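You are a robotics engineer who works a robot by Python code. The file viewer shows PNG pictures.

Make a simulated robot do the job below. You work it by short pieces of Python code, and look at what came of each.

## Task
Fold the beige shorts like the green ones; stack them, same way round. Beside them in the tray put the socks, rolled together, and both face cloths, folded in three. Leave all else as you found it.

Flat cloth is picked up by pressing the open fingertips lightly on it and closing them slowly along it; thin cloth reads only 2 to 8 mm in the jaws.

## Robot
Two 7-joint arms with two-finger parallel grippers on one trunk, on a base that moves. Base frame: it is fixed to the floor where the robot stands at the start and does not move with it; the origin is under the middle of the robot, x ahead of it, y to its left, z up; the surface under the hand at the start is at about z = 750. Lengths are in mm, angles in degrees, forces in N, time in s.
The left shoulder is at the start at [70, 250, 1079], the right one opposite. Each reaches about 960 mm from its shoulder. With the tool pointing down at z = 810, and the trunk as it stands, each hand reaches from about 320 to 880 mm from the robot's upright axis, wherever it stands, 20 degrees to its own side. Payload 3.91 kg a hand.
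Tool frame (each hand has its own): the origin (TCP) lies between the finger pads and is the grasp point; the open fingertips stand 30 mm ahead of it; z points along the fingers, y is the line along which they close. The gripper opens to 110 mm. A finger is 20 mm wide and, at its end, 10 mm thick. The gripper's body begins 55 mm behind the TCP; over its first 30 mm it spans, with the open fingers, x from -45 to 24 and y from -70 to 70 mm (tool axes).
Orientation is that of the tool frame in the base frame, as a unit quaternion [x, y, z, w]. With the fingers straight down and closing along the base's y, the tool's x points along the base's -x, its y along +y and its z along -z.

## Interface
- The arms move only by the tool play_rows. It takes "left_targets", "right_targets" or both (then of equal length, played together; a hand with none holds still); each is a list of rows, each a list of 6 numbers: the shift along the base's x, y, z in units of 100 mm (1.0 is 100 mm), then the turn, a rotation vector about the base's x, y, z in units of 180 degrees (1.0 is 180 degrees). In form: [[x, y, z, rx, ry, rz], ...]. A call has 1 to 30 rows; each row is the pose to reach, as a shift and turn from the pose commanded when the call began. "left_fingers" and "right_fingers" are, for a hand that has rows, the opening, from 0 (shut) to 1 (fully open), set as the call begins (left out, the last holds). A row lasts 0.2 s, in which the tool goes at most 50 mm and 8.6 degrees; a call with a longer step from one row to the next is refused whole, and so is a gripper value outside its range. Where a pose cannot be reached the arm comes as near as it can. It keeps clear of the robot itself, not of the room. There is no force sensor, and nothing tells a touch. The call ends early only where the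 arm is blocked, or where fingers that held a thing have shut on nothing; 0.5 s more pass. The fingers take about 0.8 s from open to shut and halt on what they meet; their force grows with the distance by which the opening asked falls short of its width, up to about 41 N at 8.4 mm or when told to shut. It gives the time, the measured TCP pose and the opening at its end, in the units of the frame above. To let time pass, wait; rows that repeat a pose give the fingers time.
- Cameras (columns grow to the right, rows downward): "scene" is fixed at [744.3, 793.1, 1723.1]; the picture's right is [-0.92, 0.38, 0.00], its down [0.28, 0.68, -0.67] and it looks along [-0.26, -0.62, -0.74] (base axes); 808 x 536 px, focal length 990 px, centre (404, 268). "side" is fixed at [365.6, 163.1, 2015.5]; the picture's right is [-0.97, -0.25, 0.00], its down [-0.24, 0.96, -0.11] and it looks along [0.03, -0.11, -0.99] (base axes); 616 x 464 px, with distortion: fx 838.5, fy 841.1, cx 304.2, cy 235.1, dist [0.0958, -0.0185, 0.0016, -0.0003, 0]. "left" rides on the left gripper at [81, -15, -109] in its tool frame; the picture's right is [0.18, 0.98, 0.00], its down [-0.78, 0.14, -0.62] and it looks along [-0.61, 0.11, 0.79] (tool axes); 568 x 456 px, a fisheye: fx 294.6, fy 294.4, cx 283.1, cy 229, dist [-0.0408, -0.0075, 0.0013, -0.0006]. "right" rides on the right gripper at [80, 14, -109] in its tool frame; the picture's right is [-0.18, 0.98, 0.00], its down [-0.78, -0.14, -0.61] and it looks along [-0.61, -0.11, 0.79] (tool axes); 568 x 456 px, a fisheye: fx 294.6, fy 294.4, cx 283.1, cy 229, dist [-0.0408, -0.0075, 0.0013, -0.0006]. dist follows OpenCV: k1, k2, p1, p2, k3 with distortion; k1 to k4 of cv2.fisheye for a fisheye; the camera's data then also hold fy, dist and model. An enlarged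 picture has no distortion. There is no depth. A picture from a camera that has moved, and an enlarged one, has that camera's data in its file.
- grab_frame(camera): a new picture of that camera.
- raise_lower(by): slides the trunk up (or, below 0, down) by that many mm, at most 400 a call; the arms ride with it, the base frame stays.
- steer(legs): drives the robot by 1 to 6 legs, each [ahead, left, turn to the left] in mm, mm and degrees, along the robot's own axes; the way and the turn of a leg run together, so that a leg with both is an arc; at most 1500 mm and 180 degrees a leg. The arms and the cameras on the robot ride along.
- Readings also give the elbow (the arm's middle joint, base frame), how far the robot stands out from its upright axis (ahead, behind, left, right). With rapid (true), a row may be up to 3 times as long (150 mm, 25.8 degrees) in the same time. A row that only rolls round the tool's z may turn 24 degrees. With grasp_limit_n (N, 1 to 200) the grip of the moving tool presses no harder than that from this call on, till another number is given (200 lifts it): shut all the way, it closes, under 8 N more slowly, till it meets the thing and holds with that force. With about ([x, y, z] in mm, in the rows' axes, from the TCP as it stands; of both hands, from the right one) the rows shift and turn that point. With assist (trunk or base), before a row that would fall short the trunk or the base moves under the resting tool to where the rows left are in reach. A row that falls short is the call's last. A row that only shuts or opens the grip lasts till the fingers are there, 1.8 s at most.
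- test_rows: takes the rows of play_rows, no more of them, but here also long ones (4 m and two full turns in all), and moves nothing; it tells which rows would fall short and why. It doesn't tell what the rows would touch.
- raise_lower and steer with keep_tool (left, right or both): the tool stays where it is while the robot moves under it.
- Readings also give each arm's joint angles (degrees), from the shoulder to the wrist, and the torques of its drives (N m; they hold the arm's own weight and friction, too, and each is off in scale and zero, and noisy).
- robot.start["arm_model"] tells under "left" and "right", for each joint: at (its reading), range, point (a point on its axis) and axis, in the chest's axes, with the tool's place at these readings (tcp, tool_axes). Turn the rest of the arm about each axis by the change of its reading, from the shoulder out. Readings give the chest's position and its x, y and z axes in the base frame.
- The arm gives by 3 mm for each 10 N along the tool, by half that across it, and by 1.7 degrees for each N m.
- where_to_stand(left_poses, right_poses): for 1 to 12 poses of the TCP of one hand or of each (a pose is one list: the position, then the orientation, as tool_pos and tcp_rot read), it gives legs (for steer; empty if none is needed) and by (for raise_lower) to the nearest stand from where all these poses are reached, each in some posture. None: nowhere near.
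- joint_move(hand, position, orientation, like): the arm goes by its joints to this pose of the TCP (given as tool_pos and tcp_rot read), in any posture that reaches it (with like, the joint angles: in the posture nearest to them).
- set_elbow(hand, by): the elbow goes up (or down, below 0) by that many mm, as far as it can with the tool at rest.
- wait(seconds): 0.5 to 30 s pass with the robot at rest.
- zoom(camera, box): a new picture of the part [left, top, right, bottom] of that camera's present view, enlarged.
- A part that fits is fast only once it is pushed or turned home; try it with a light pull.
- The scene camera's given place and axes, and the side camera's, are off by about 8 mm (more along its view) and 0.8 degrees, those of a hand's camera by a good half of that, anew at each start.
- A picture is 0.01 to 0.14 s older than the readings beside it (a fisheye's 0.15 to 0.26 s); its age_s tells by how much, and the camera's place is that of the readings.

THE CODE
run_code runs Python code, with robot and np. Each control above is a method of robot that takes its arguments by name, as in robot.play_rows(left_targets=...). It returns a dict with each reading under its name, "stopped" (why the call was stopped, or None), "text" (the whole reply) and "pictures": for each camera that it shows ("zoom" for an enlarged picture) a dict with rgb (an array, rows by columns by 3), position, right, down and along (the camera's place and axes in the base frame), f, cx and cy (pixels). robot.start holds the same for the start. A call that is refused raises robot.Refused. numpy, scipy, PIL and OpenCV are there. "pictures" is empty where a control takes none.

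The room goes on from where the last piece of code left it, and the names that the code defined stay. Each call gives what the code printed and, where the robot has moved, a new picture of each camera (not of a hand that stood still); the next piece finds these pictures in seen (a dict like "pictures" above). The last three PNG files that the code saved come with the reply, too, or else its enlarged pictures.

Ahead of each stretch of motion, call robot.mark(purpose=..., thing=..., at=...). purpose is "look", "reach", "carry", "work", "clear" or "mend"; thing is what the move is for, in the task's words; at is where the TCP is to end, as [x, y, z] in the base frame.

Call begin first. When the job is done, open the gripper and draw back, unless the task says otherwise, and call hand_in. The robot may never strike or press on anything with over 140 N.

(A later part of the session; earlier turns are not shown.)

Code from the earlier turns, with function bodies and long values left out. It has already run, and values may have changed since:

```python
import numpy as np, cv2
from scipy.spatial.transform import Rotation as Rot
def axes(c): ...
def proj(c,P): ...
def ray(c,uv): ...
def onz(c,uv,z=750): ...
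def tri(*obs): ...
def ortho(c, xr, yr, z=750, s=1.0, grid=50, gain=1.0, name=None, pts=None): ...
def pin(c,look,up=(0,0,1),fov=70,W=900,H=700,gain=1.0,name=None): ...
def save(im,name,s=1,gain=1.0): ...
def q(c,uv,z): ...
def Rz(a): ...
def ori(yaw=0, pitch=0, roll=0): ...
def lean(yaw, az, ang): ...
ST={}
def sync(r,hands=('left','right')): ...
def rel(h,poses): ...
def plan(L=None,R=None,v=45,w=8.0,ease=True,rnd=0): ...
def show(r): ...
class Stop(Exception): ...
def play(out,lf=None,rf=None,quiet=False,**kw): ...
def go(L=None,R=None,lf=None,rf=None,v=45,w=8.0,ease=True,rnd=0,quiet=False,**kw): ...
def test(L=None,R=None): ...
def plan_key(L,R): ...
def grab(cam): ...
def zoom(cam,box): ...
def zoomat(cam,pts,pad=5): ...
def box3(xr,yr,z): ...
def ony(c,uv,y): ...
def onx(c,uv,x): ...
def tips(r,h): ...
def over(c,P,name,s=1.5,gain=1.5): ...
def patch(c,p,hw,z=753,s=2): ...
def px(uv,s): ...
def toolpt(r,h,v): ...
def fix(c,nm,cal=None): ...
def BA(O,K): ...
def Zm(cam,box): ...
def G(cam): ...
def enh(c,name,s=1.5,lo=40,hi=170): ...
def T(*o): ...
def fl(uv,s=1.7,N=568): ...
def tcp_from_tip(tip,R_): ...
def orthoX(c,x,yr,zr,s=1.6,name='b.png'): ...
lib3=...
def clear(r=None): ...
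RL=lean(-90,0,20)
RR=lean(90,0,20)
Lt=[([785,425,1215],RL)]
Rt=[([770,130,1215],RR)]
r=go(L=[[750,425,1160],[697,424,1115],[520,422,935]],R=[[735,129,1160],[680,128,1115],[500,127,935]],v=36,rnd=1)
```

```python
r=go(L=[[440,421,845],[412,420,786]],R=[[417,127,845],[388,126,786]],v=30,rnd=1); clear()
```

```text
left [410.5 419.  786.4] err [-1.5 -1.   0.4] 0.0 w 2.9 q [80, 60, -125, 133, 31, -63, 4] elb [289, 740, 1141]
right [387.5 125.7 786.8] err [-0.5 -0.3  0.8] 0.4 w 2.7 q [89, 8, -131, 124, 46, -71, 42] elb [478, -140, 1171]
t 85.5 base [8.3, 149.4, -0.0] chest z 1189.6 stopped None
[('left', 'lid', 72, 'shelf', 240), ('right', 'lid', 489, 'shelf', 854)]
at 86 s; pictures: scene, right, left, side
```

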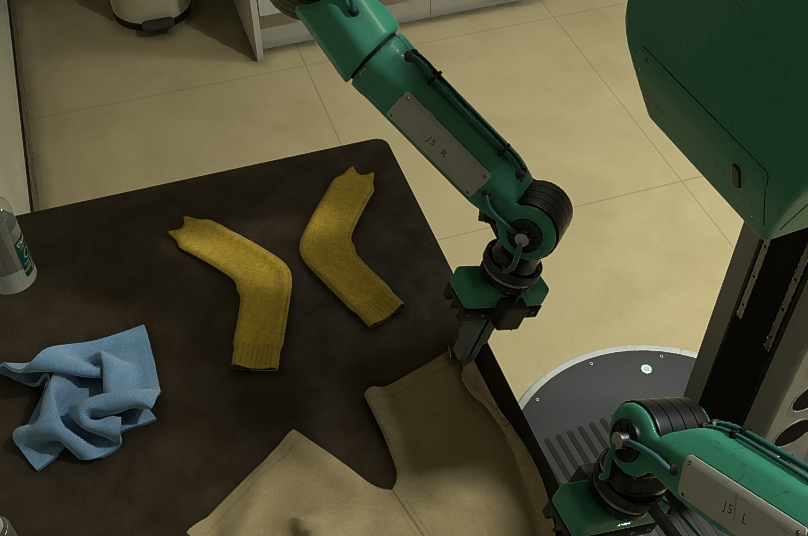

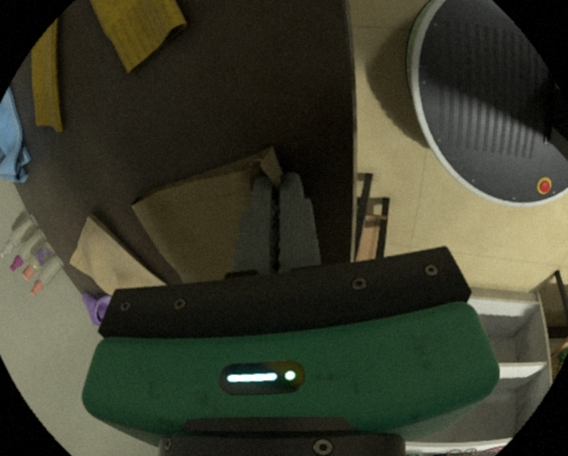

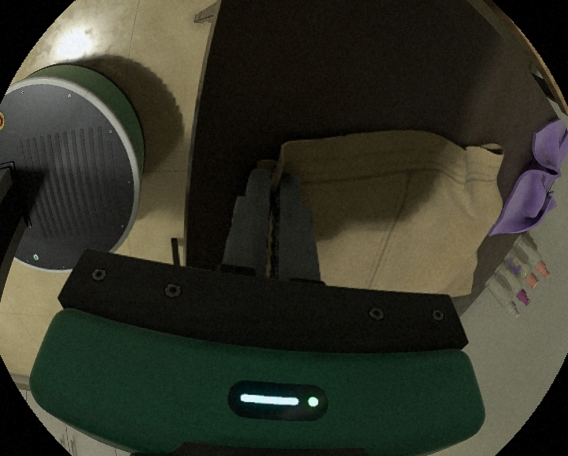

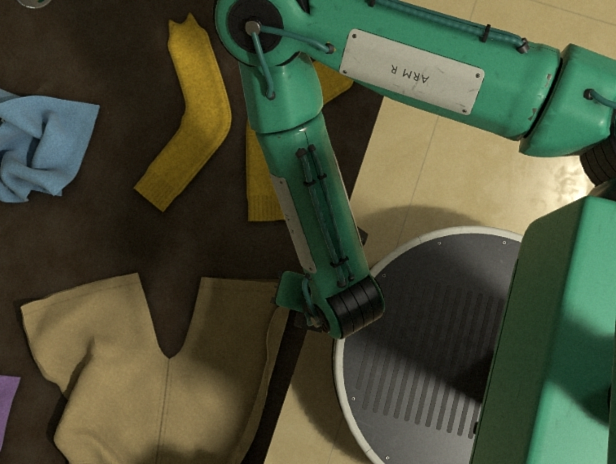

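```python
L4=G('left'); print(onz(L4,[[502,148],[500,157],[283,143],[435,131]],762).round())
S4=G('side'); print(onz(S4,[[21,306],[137,273],[202,277],[170,357],[55,440]],758).round())
robot.mark(purpose='clear',thing='beige shorts',at=[400,420,850])
r=go(L=[[412,420,790]],R=[[388,126,790]],lf=0.3,rf=0.3,quiet=True)
robot.mark(purpose='reach',thing='beige shorts',at=[610,470,900])
r=go(L=[[398,420,840],([500,445,890],lean(-80,0,10)),([610,470,900],lean(-65,0,0))],R=[[372,126,840],([520,180,900],lean(100,0,15)),([720,245,900],lean(115,25,20))],v=44,rnd=1); clear()
```

```text
[[633. 468. 762.]
 [637. 458. 762.]
 [420. 445. 762.]
 [522. 464. 762.]]
[[781. 238. 758.]
 [630. 150. 758.]
 [535. 132. 758.]
 [550. 256. 758.]
 [677. 410. 758.]]
left [609.2 470.5 899.2] err [-0.8  0.5 -0.8] 0.5 w 32.9 q [96, 52, -112, 98, 92, -72, -20] elb [342, 704, 1208]
right [720.4 244.7 899. ] err [ 0.4 -0.3 -1. ] 0.2 w 32.8 q [94, 1, -114, 67, 89, -54, -45] elb [480, -85, 1207]
t 89.8 base [8.3, 149.4, -0.0] chest z 1188.8 stopped None
[('left', 'lid', 187, 'shelf', 276), ('right', 'lid', 500, 'shelf', 824)]
at 90 s; pictures: scene, right, left, side
```

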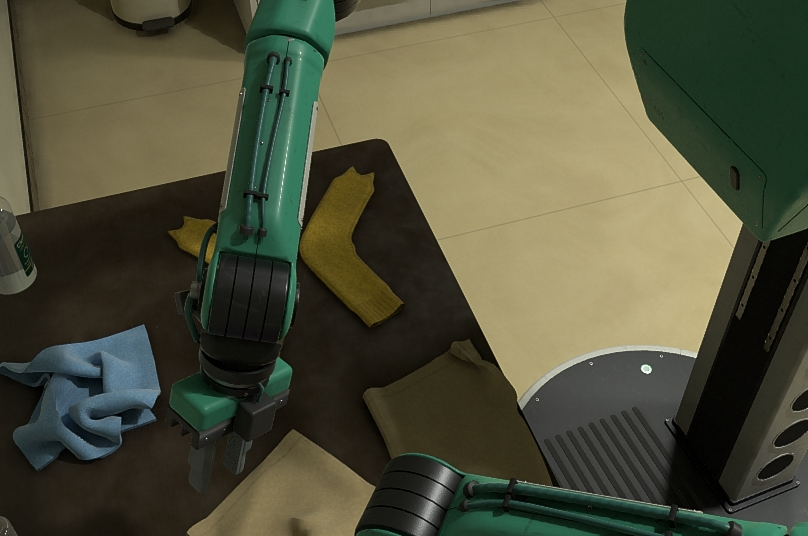

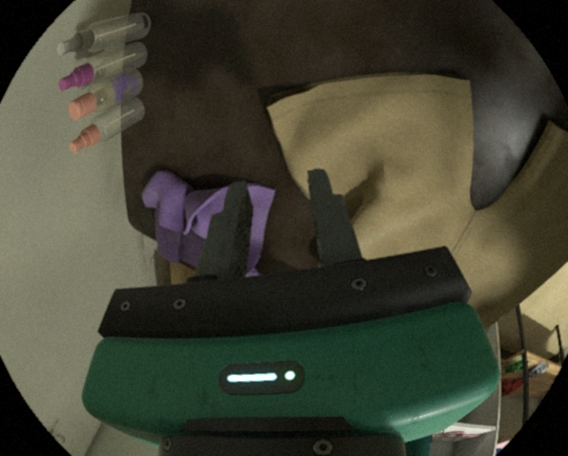

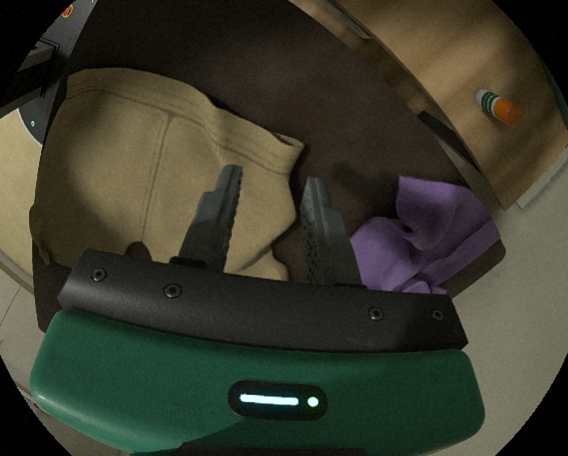

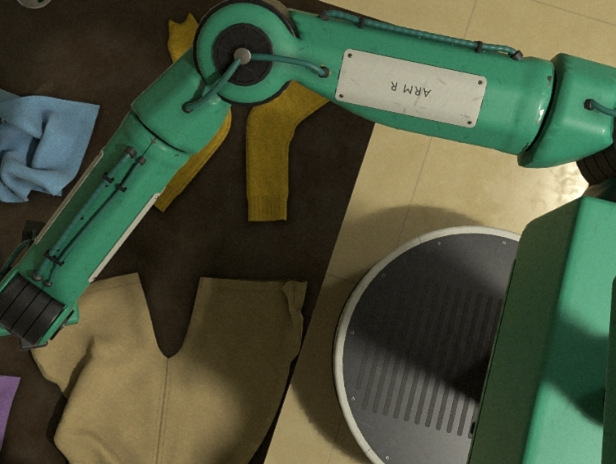

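```python
s9=Zm('side',[10,250,330,464]); l13=Zm('left',[20,50,330,290]); r10=Zm('right',[240,50,500,260])
a=ortho(s9,(340,820),(70,520),z=758,s=2,grid=50,gain=1.5,name='a.png')
b=ortho(l13,(340,820),(70,520),z=760,s=2,grid=50,gain=1.5,name='b.png')
c=ortho(r10,(560,840),(120,420),z=758,s=3,grid=20,gain=1.3,name='c.png')
```

```text
at 90 s; pictures: a.png, b.png, c.png
```

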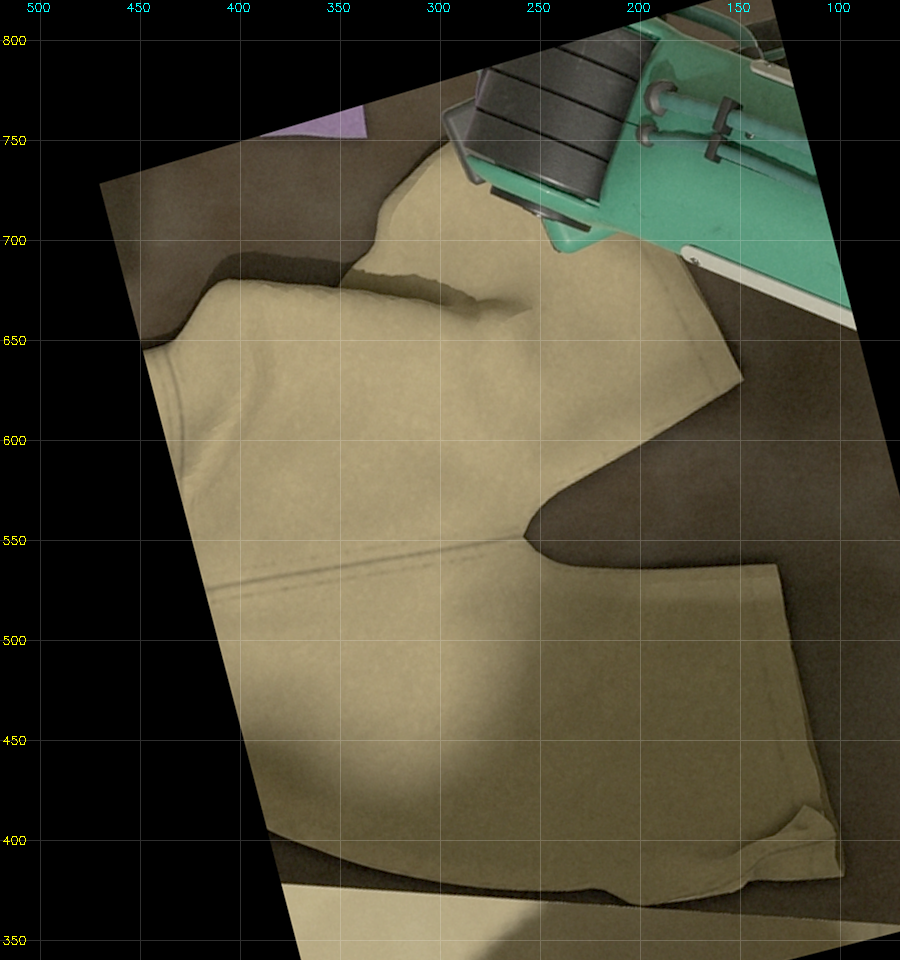

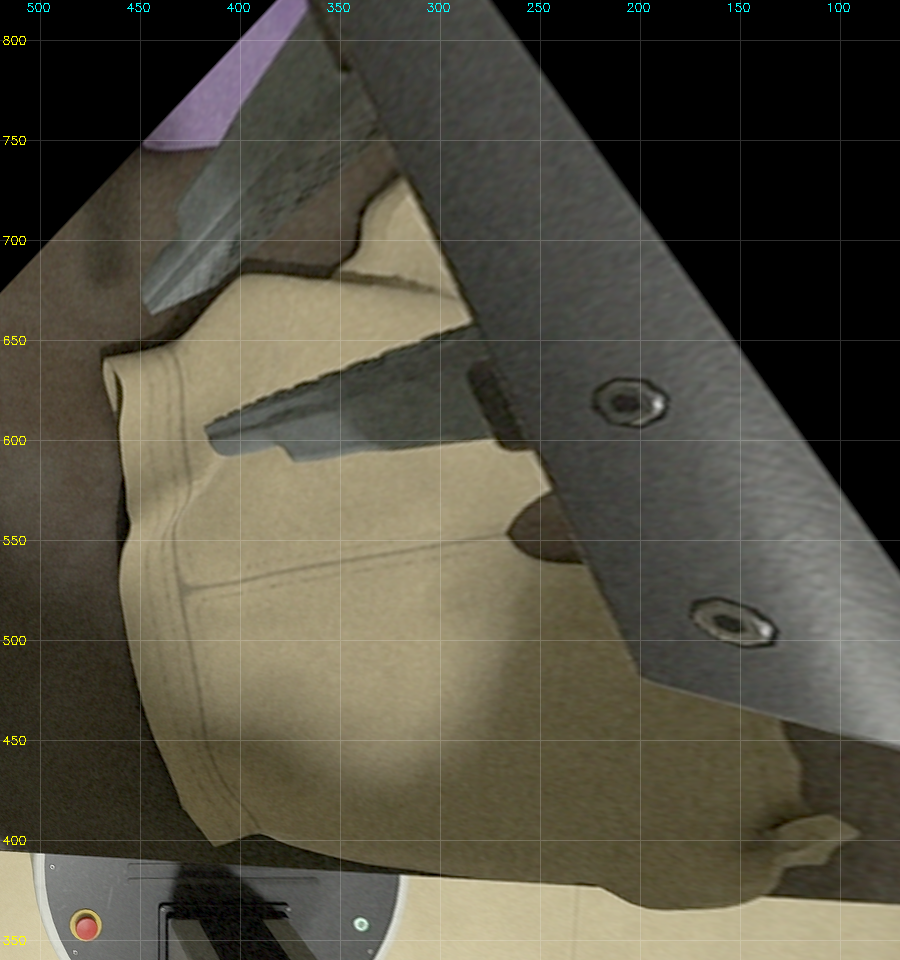

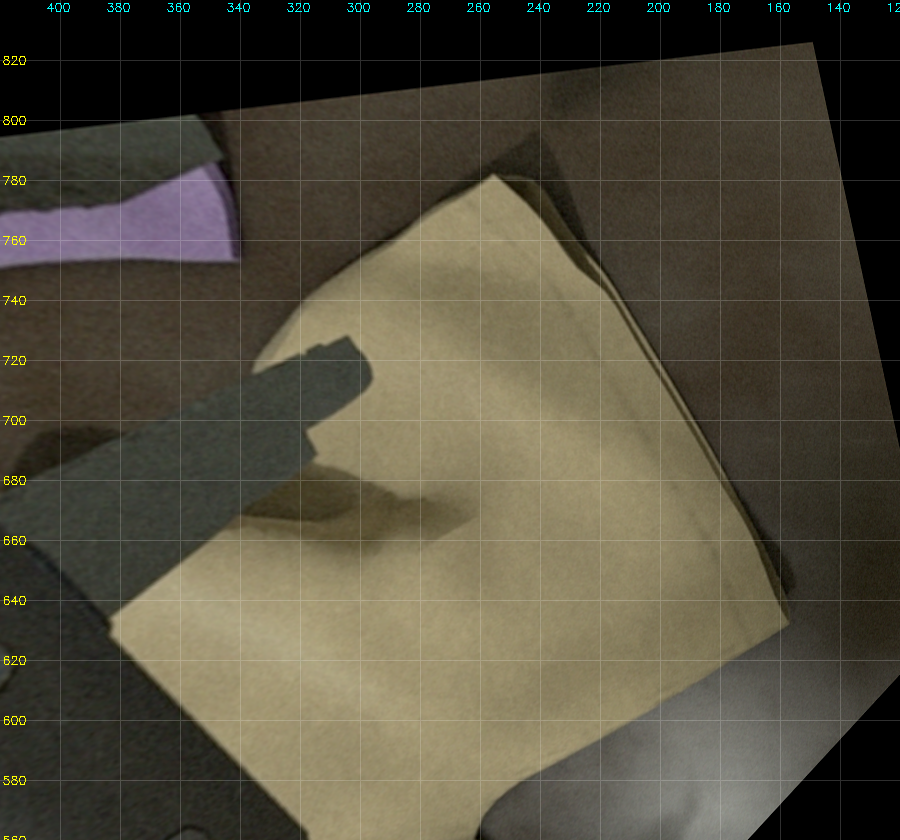

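```python
robot.mark(purpose='reach',thing='beige shorts',at=[761,256,781])
r=robot.steer(legs=[[0,0,15]],keep_tool='both'); sync(r); show(r); clear()
Lt=[([636,449,830],ori(-80)),[636,449,781]]; Rt=[([760,255,830],ori(118)),[760,255,781]]
t=test(L=Lt,R=Rt)
if 'every row' in t['text']:
    r=go(L=Lt,R=Rt,lf=0.4,rf=0.4,v=[35,22]); clear()
    l14=Zm('left',[190,100,370,260]); enh(l14,'a.png',1.4,5,150)
    r11=Zm('right',[190,100,370,260]); enh(r11,'b.png',1.4,5,170)
```

```text
left [611.4 465.7 898.7] err [0. 0. 0.] 0.0 w 32.9 q [93, 28, -109, 83, 95, -73, -26] elb [320, 671, 1202]
right [720.3 238.9 899.5] err [0. 0. 0.] 0.0 w 32.8 q [98, 22, -120, 84, 82, -52, -32] elb [537, -105, 1236]
t 92.4 base [11.5, 152.0, 14.4] chest z 1190.5 stopped None
[('left', 'lid', 180, 'shelf', 309), ('right', 'lid', 504, 'shelf', 829)]
every row is in reach
left [636.3 448.3 784. ] err [ 0.3 -0.7  3. ] 0.4 w 44.0 q [82, 21, -110, 70, 91, -66, -45] elb [347, 627, 1130]
right [759.7 255.4 781.1] err [-0.3  0.4  0.1] 0.2 w 43.7 q [81, 6, -115, 44, 103, -66, -67] elb [528, 1, 1122]
t 94.6 base [11.5, 151.9, 14.4] chest z 1191.1 stopped None
[('left', 'lid', 116, 'shelf', 353), ('right', 'lid', 528, 'shelf', 832)]
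at 95 s; pictures: scene, right, left, side, a.png, b.png
```

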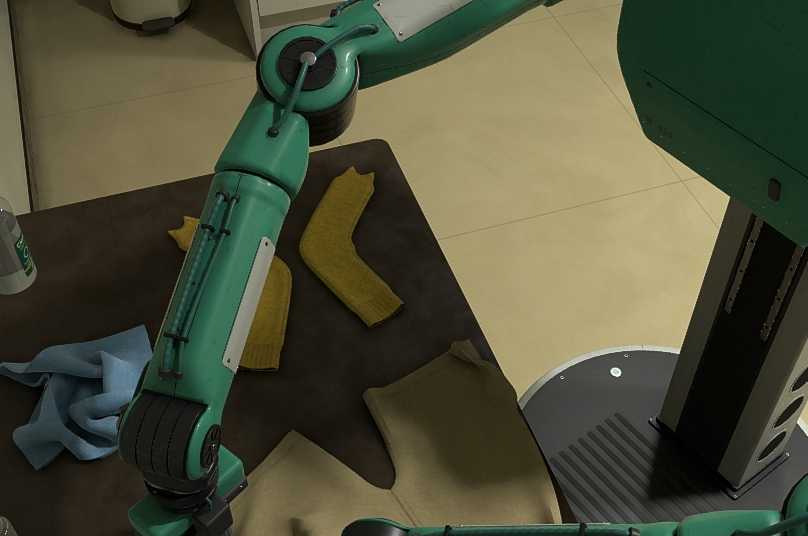

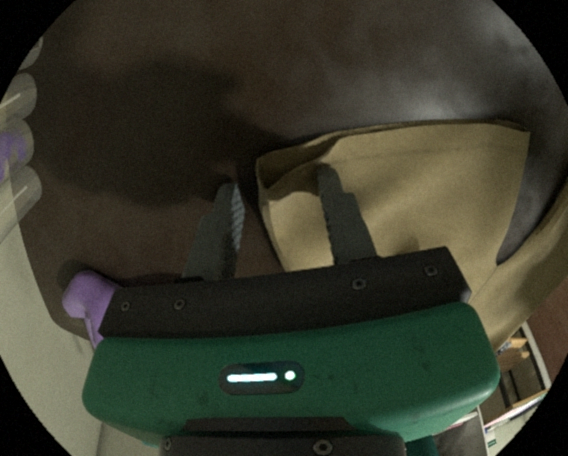

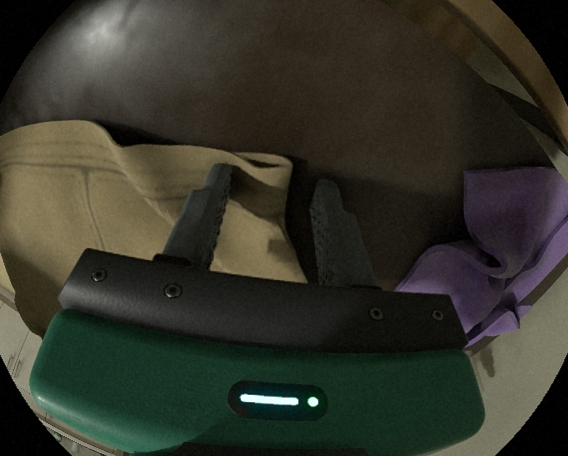

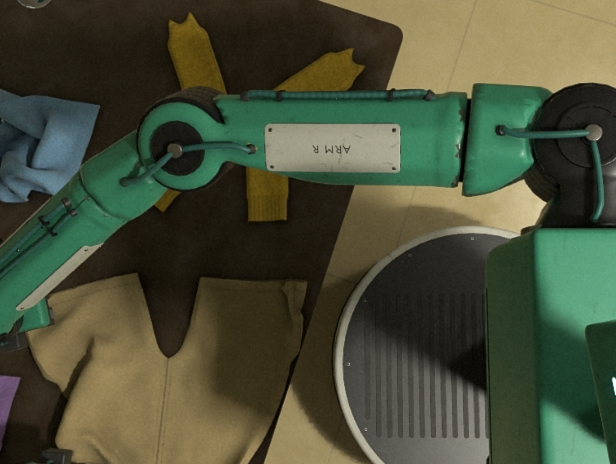

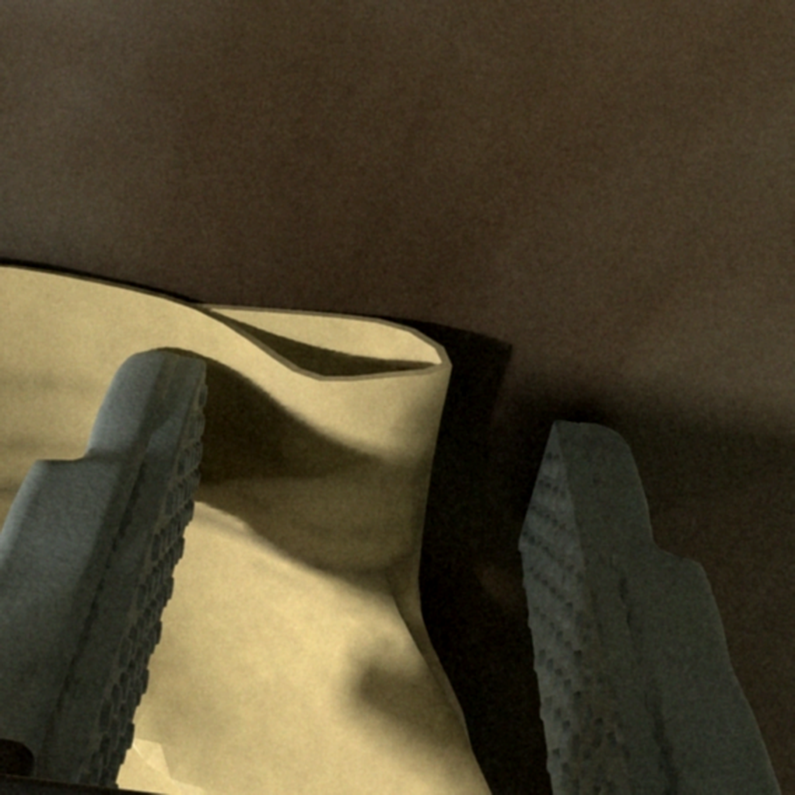

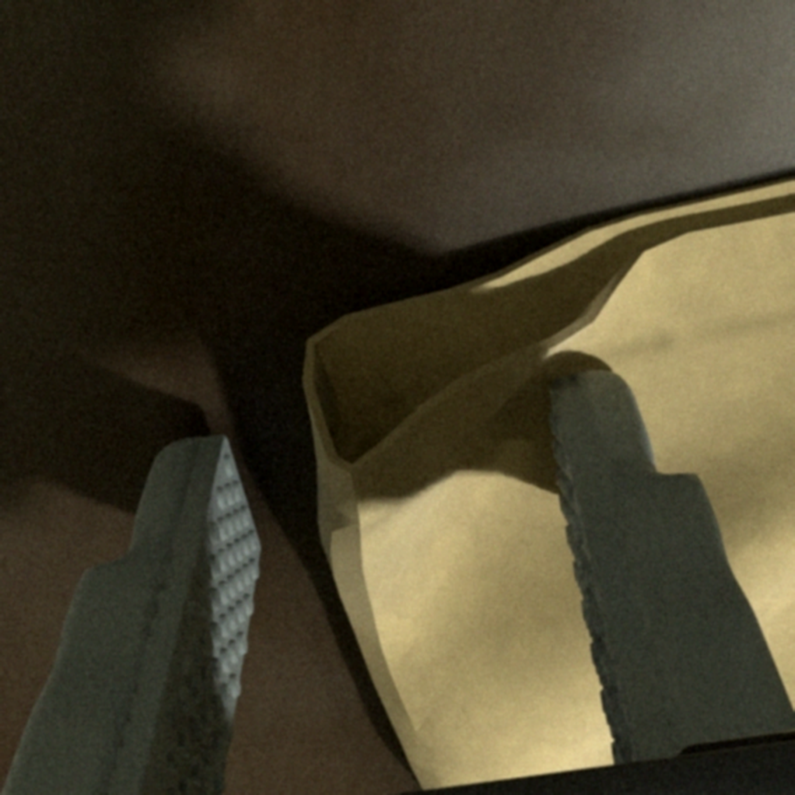

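```python
r=go(L=[[636,449,782]],R=[[760,255,778.5]],lf=0,rf=0,grasp_limit_n=35)
l14=Zm('left',[190,100,370,260]); enh(l14,'a.png',1.2,5,150)
r11=Zm('right',[190,100,370,260]); enh(r11,'b.png',1.2,5,170)
```

```text
left [636.5 448.2 784.5] err [ 0.5 -0.8  2.5] 0.2 w 3.4 q [82, 21, -110, 70, 90, -66, -45] elb [347, 626, 1130]
right [760.3 255.6 779.6] err [0.3 0.6 1.1] 0.2 w 2.7 q [81, 6, -114, 43, 103, -66, -67] elb [527, 3, 1120]
t 96.4 base [11.5, 151.9, 14.4] chest z 1191.1 stopped None
at 96 s; pictures: scene, right, left, side, a.png, b.png
```

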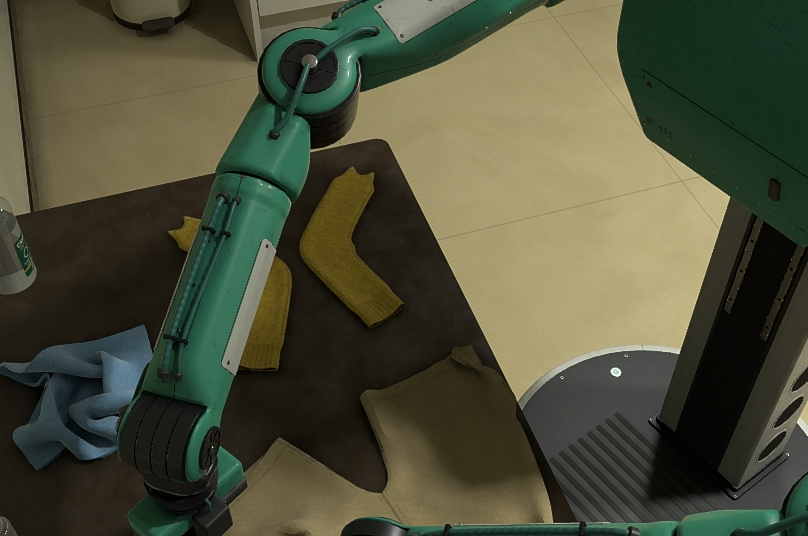

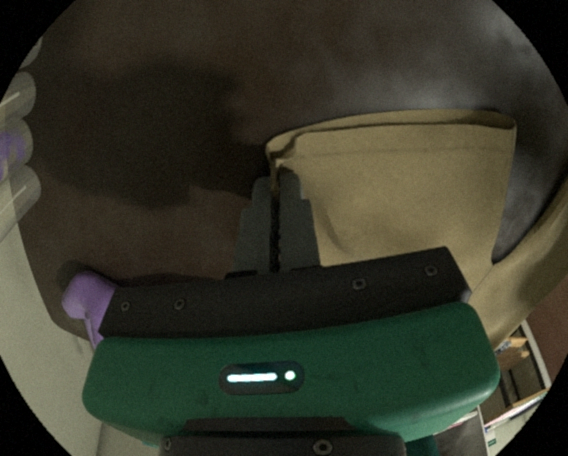

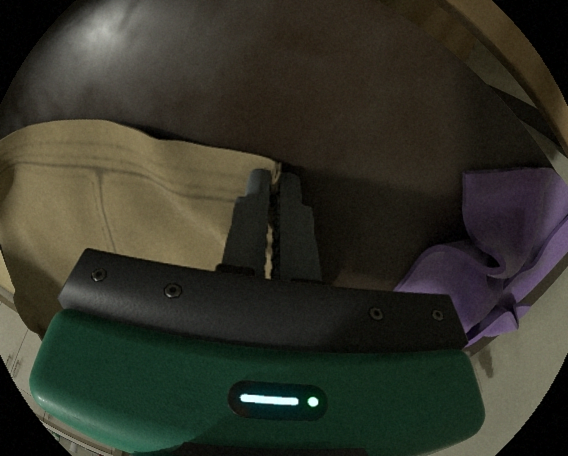

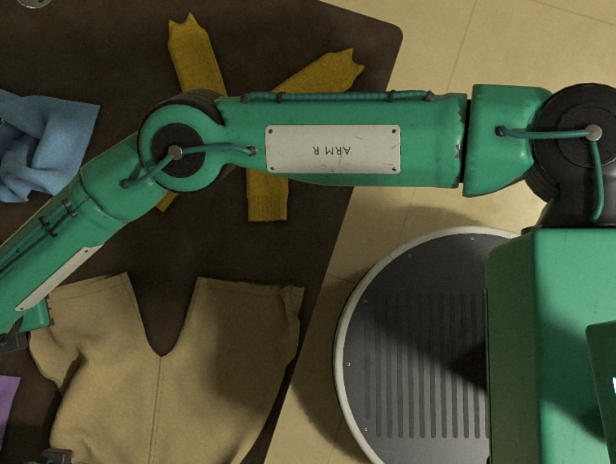

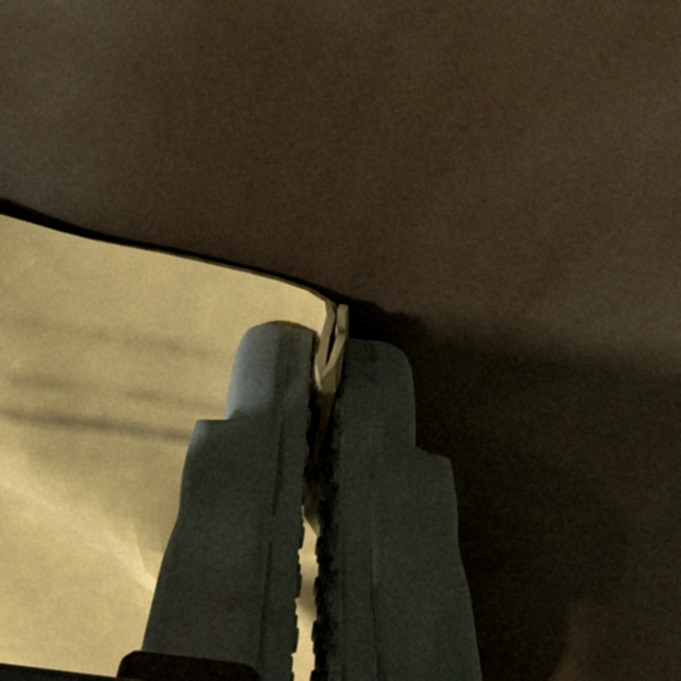

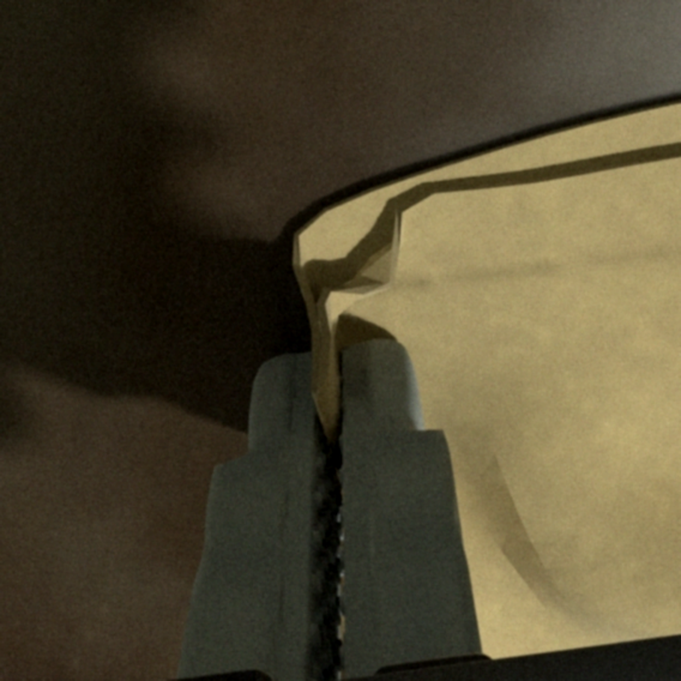

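```python
def tp(tip,R_): return (np.array(tip,float)-R_.apply([0,0,30]),R_)
robot.mark(purpose='work',thing='beige shorts',at=[436,402,795])
Lt=[tp((617,441,797),ori(-80)),tp((577,429,832),ori(-81)),tp((525,418,842),lean(-82,9,5))]
Rt=[tp((735,203,803),ori(112)),tp((664,169,875),ori(105)),tp((562,150,900),lean(99,9,5))]
r=go(L=Lt,R=Rt,v=26,rnd=1); clear()
```

```text
left [521.7 418.4 872.3] err [-0.7  0.8  0.4] 0.3 w 3.4 q [93, 33, -113, 104, 82, -67, -23] elb [299, 693, 1200]
right [559.6 150.  930.6] err [0.2 0.4 0.7] 0.1 w 2.7 q [106, 34, -121, 113, 89, -64, -8] elb [513, -190, 1276]
t 100.1 base [11.5, 151.9, 14.4] chest z 1190.1 stopped None
[('left', 'lid', 156, 'shelf', 287), ('right', 'lid', 515, 'shelf', 855)]
at 100 s; pictures: scene, right, left, side
```

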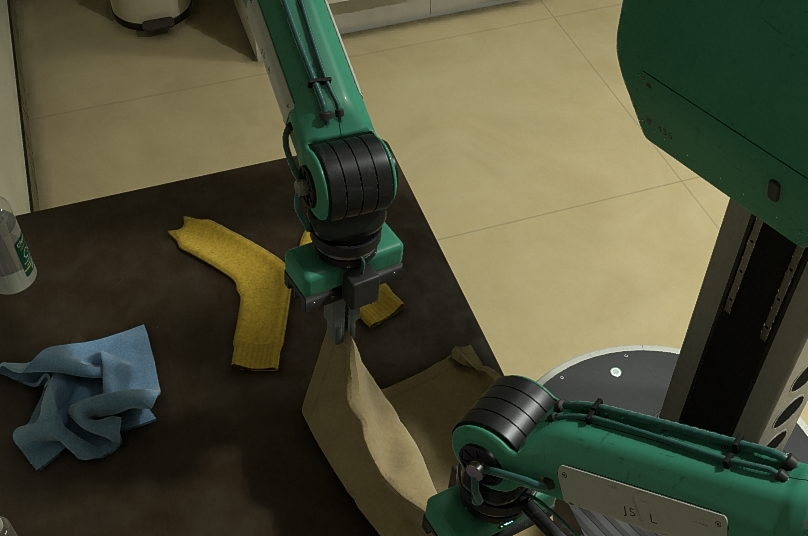

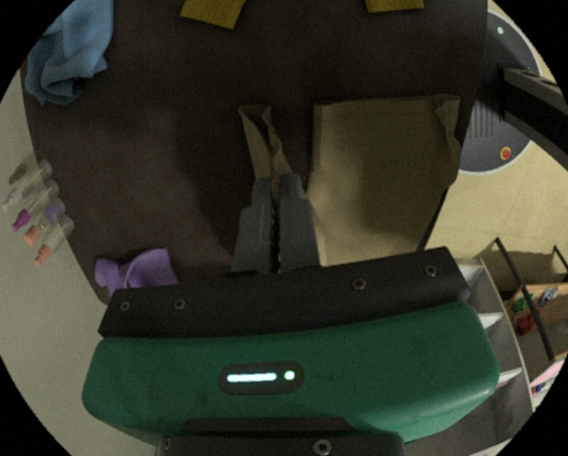

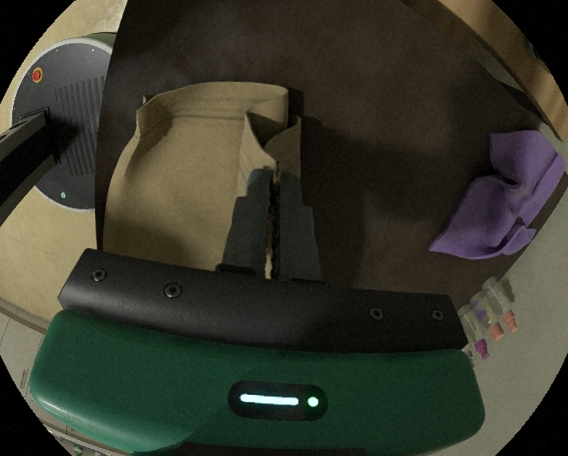

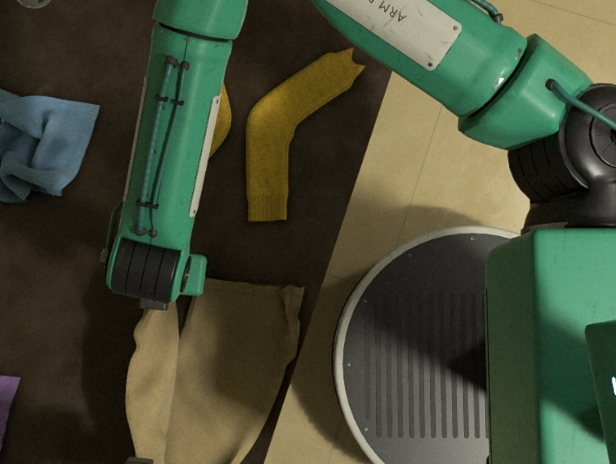

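```python
l15=Zm('left',[90,60,330,280]); ortho(l15,(360,620),(250,500),z=760,s=3.4,grid=20,gain=1.5,name='a.png')
r12=Zm('right',[220,70,480,270]); ortho(r12,(360,640),(60,330),z=758,s=3.2,grid=20,gain=1.7,name='b.png')
enh(l15,'c.png',1.5,5,150)
```

```text
at 100 s; pictures: a.png, b.png, c.png
```

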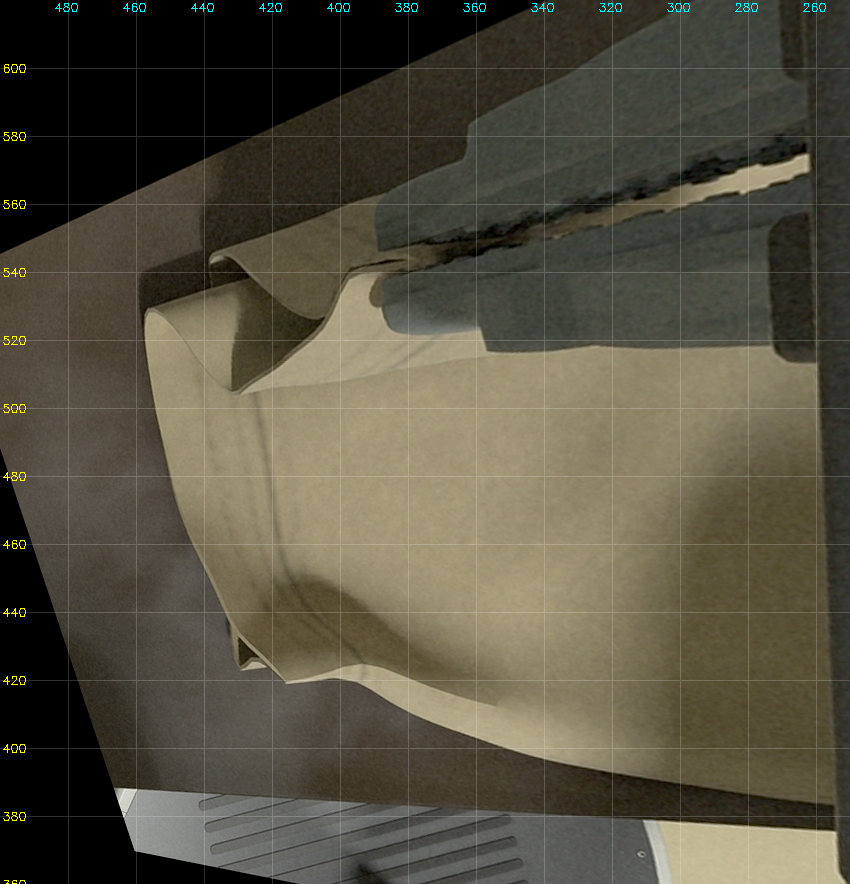

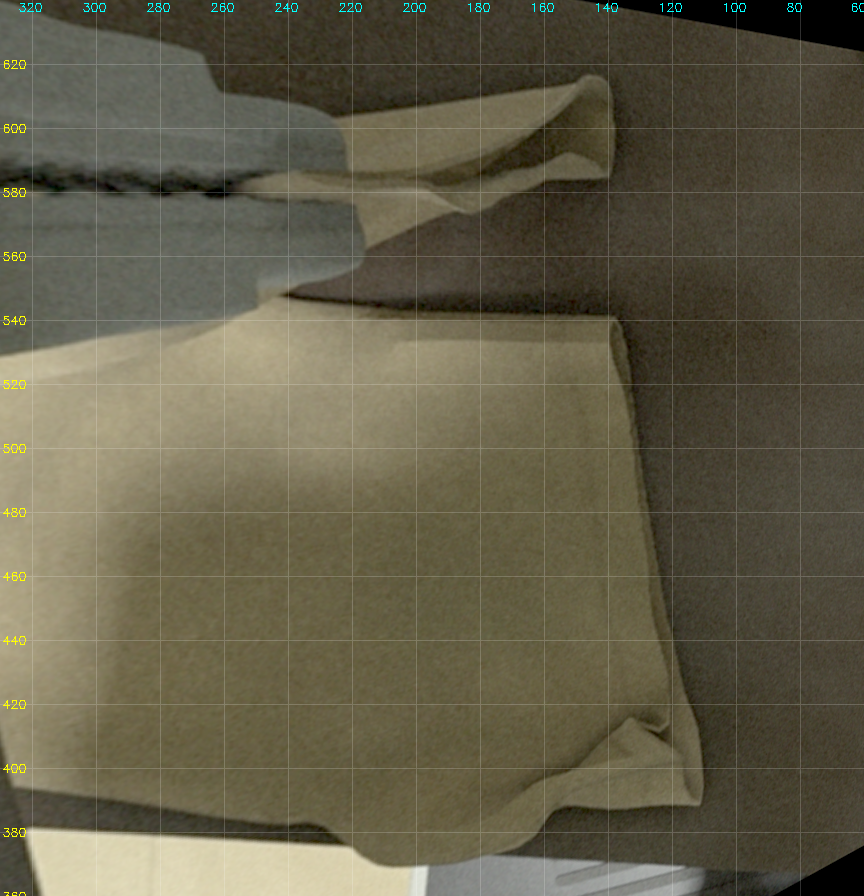

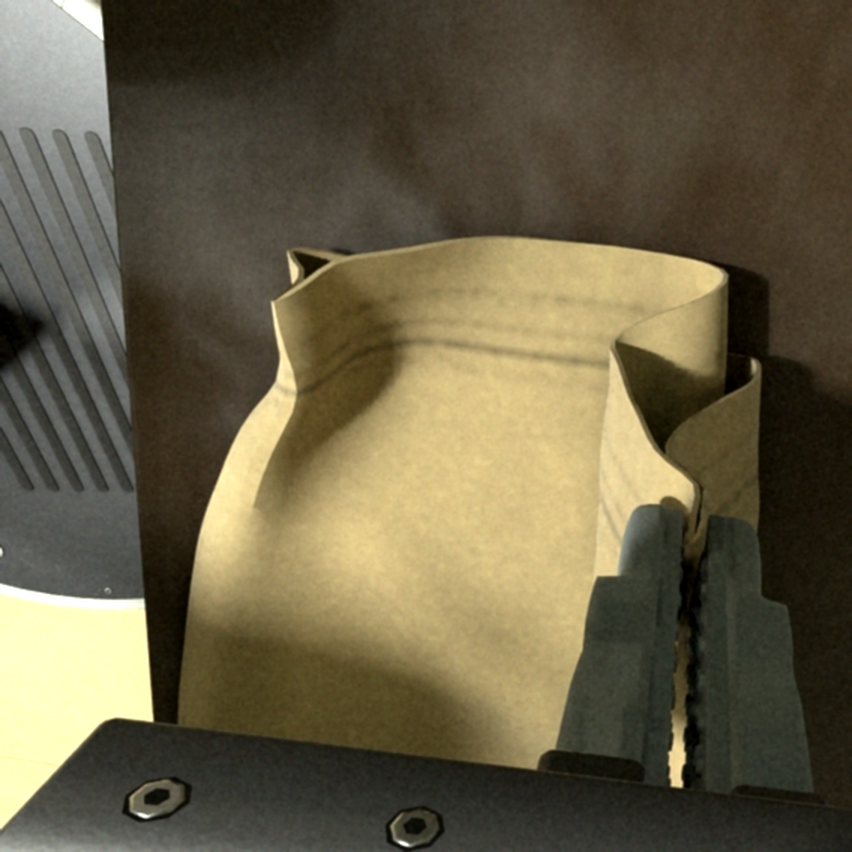

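```python
Lt=[tp((480,410,817),lean(-82,9,12)),tp((452,405,786),lean(-82,9,19)),tp((433,402,770),lean(-82,9,22))]
Rt=[tp((490,140,866),lean(96,6,14)),tp((440,133,805),lean(93,3,24)),tp((412,130,768),lean(92,2,28))]
r=go(L=Lt,R=Rt,v=24,rnd=1); clear()
```

```text
left [421.2 401.  798.5] err [-0.7  0.8  0.7] 0.4 w 3.4 q [83, 37, -121, 124, 40, -66, 8] elb [274, 713, 1142]
right [397.8 129.8 795.9] err [-0.1  0.3  1.4] 0.2 w 2.7 q [81, 24, -129, 133, 32, -87, 47] elb [531, -126, 1119]
t 102.9 base [11.5, 151.9, 14.4] chest z 1190.4 stopped None
[('left', 'lid', 90, 'shelf', 267), ('right', 'lid', 488, 'shelf', 853)]
at 103 s; pictures: scene, right, left, side
```

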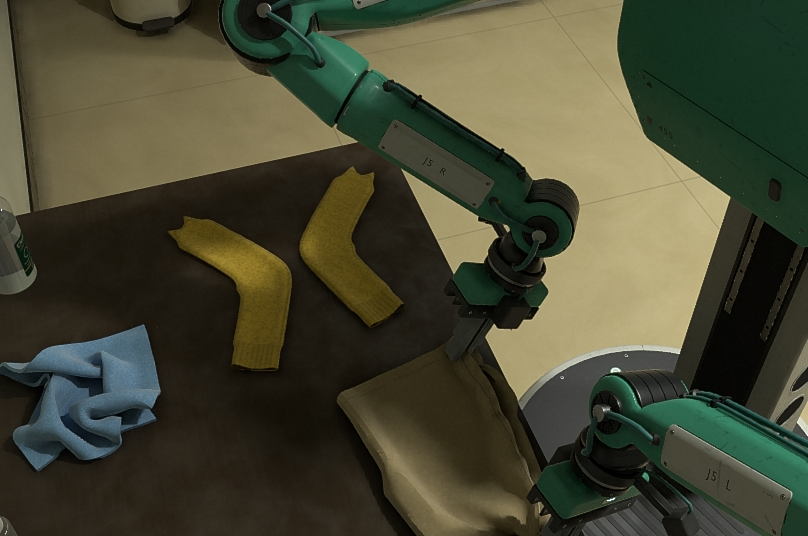

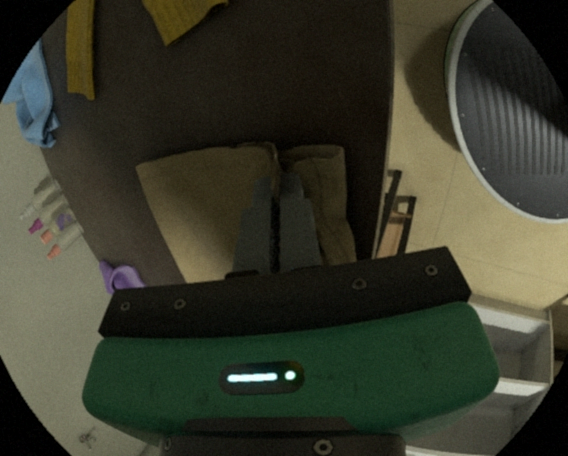

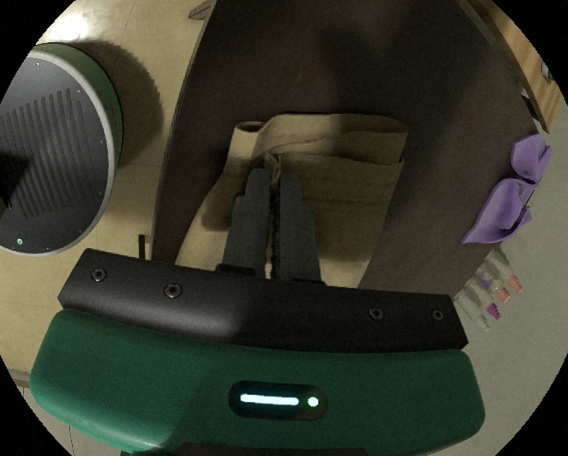

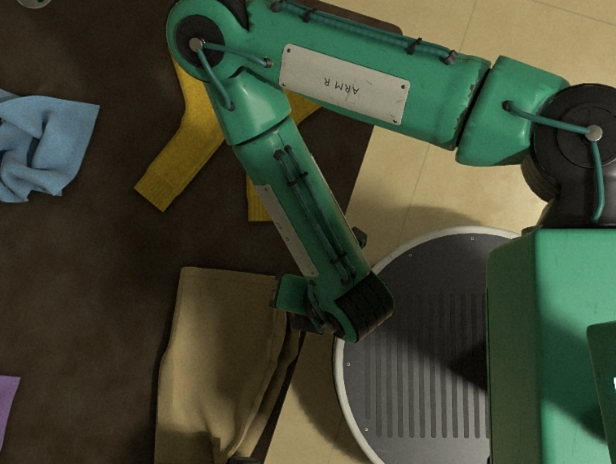

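```python
l16=Zm('left',[170,90,420,280]); ortho(l16,(360,600),(290,500),z=765,s=3.8,grid=20,gain=1.7,name='a.png')
r13=Zm('right',[125,120,375,285]); ortho(r13,(350,600),(70,280),z=762,s=3.8,grid=20,gain=1.9,name='b.png')
s10=Zm('side',[130,250,330,464]); ortho(s10,(340,620),(70,440),z=765,s=2.8,grid=20,gain=1.7,name='c.png')
```

```text
at 103 s; pictures: a.png, b.png, c.png
```

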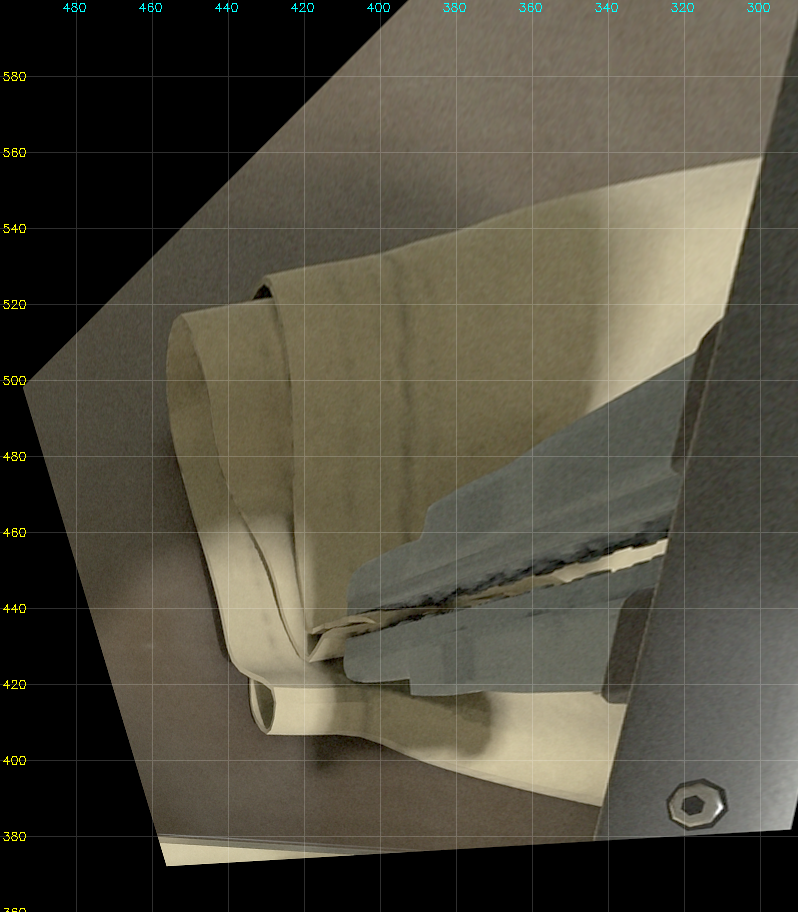

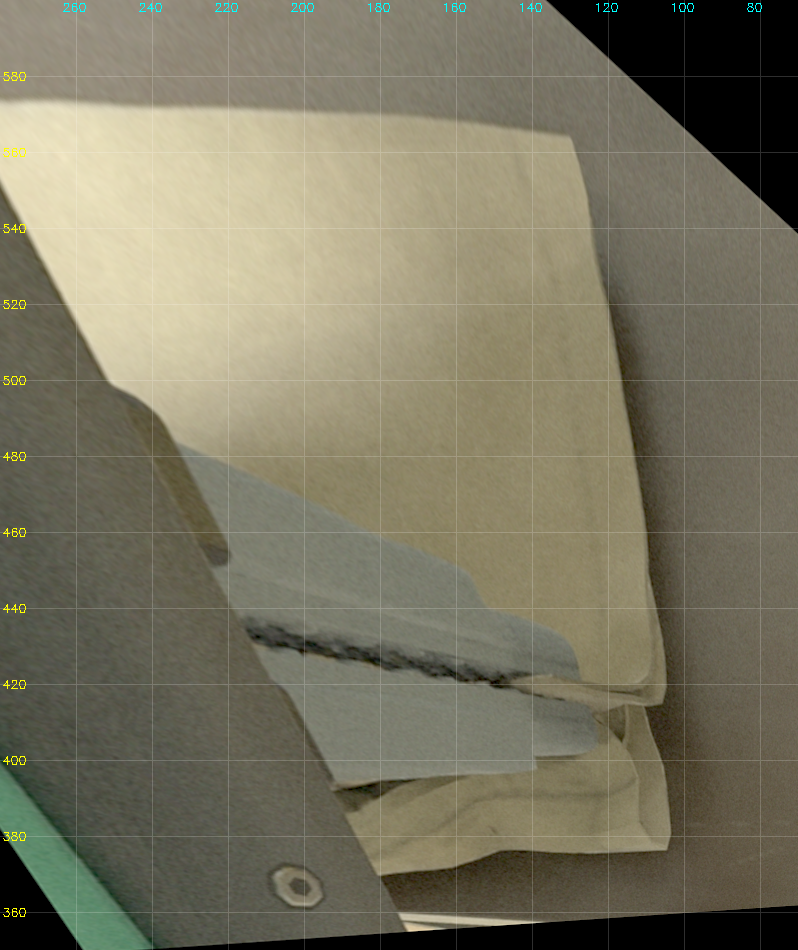

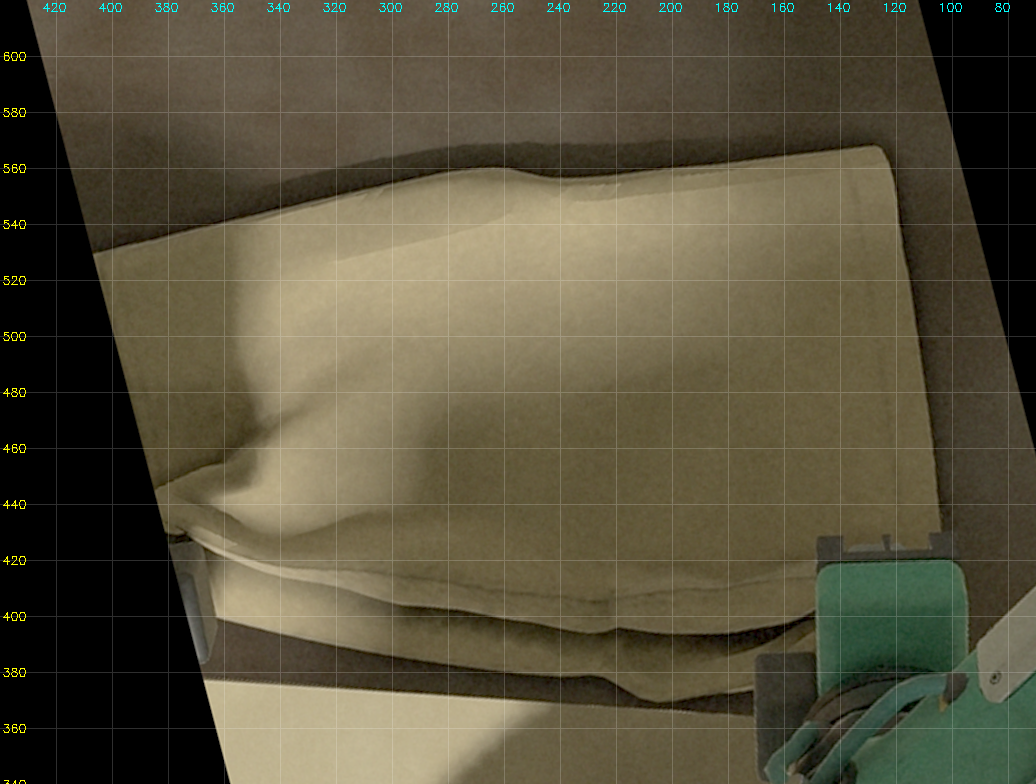

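```python
Lt=[tp((432,417,790),lean(-82,9,22)),tp((426,419,773),lean(-82,9,22))]
Rt=[tp((400,131,800),lean(92,2,28)),tp((389,131,770),lean(92,2,28))]
r=go(L=Lt,R=Rt,v=14); clear()
l16=Zm('left',[170,90,420,280]); ortho(l16,(360,600),(290,500),z=765,s=3.2,grid=20,gain=1.7,name='a.png')
r13=Zm('right',[125,120,375,285]); ortho(r13,(340,600),(70,280),z=762,s=3.2,grid=20,gain=1.9,name='b.png')
s10=Zm('side',[130,250,330,464]); ortho(s10,(340,620),(70,440),z=765,s=2.8,grid=20,gain=1.7,name='c.png')
```

```text
left [414.  418.1 801.3] err [-0.9  0.9  0.5] 0.3 w 3.4 q [84, 40, -122, 126, 39, -66, 7] elb [258, 726, 1145]
right [374.2 130.8 797.4] err [-0.7  0.3  0.9] 0.2 w 2.7 q [78, 22, -128, 135, 31, -91, 49] elb [529, -114, 1103]
t 105.0 base [11.5, 151.9, 14.4] chest z 1190.4 stopped None
[('left', 'lid', 86, 'shelf', 254), ('right', 'lid', 487, 'shelf', 852)]
at 105 s; pictures: scene, right, left, side, a.png, b.png, c.png
```

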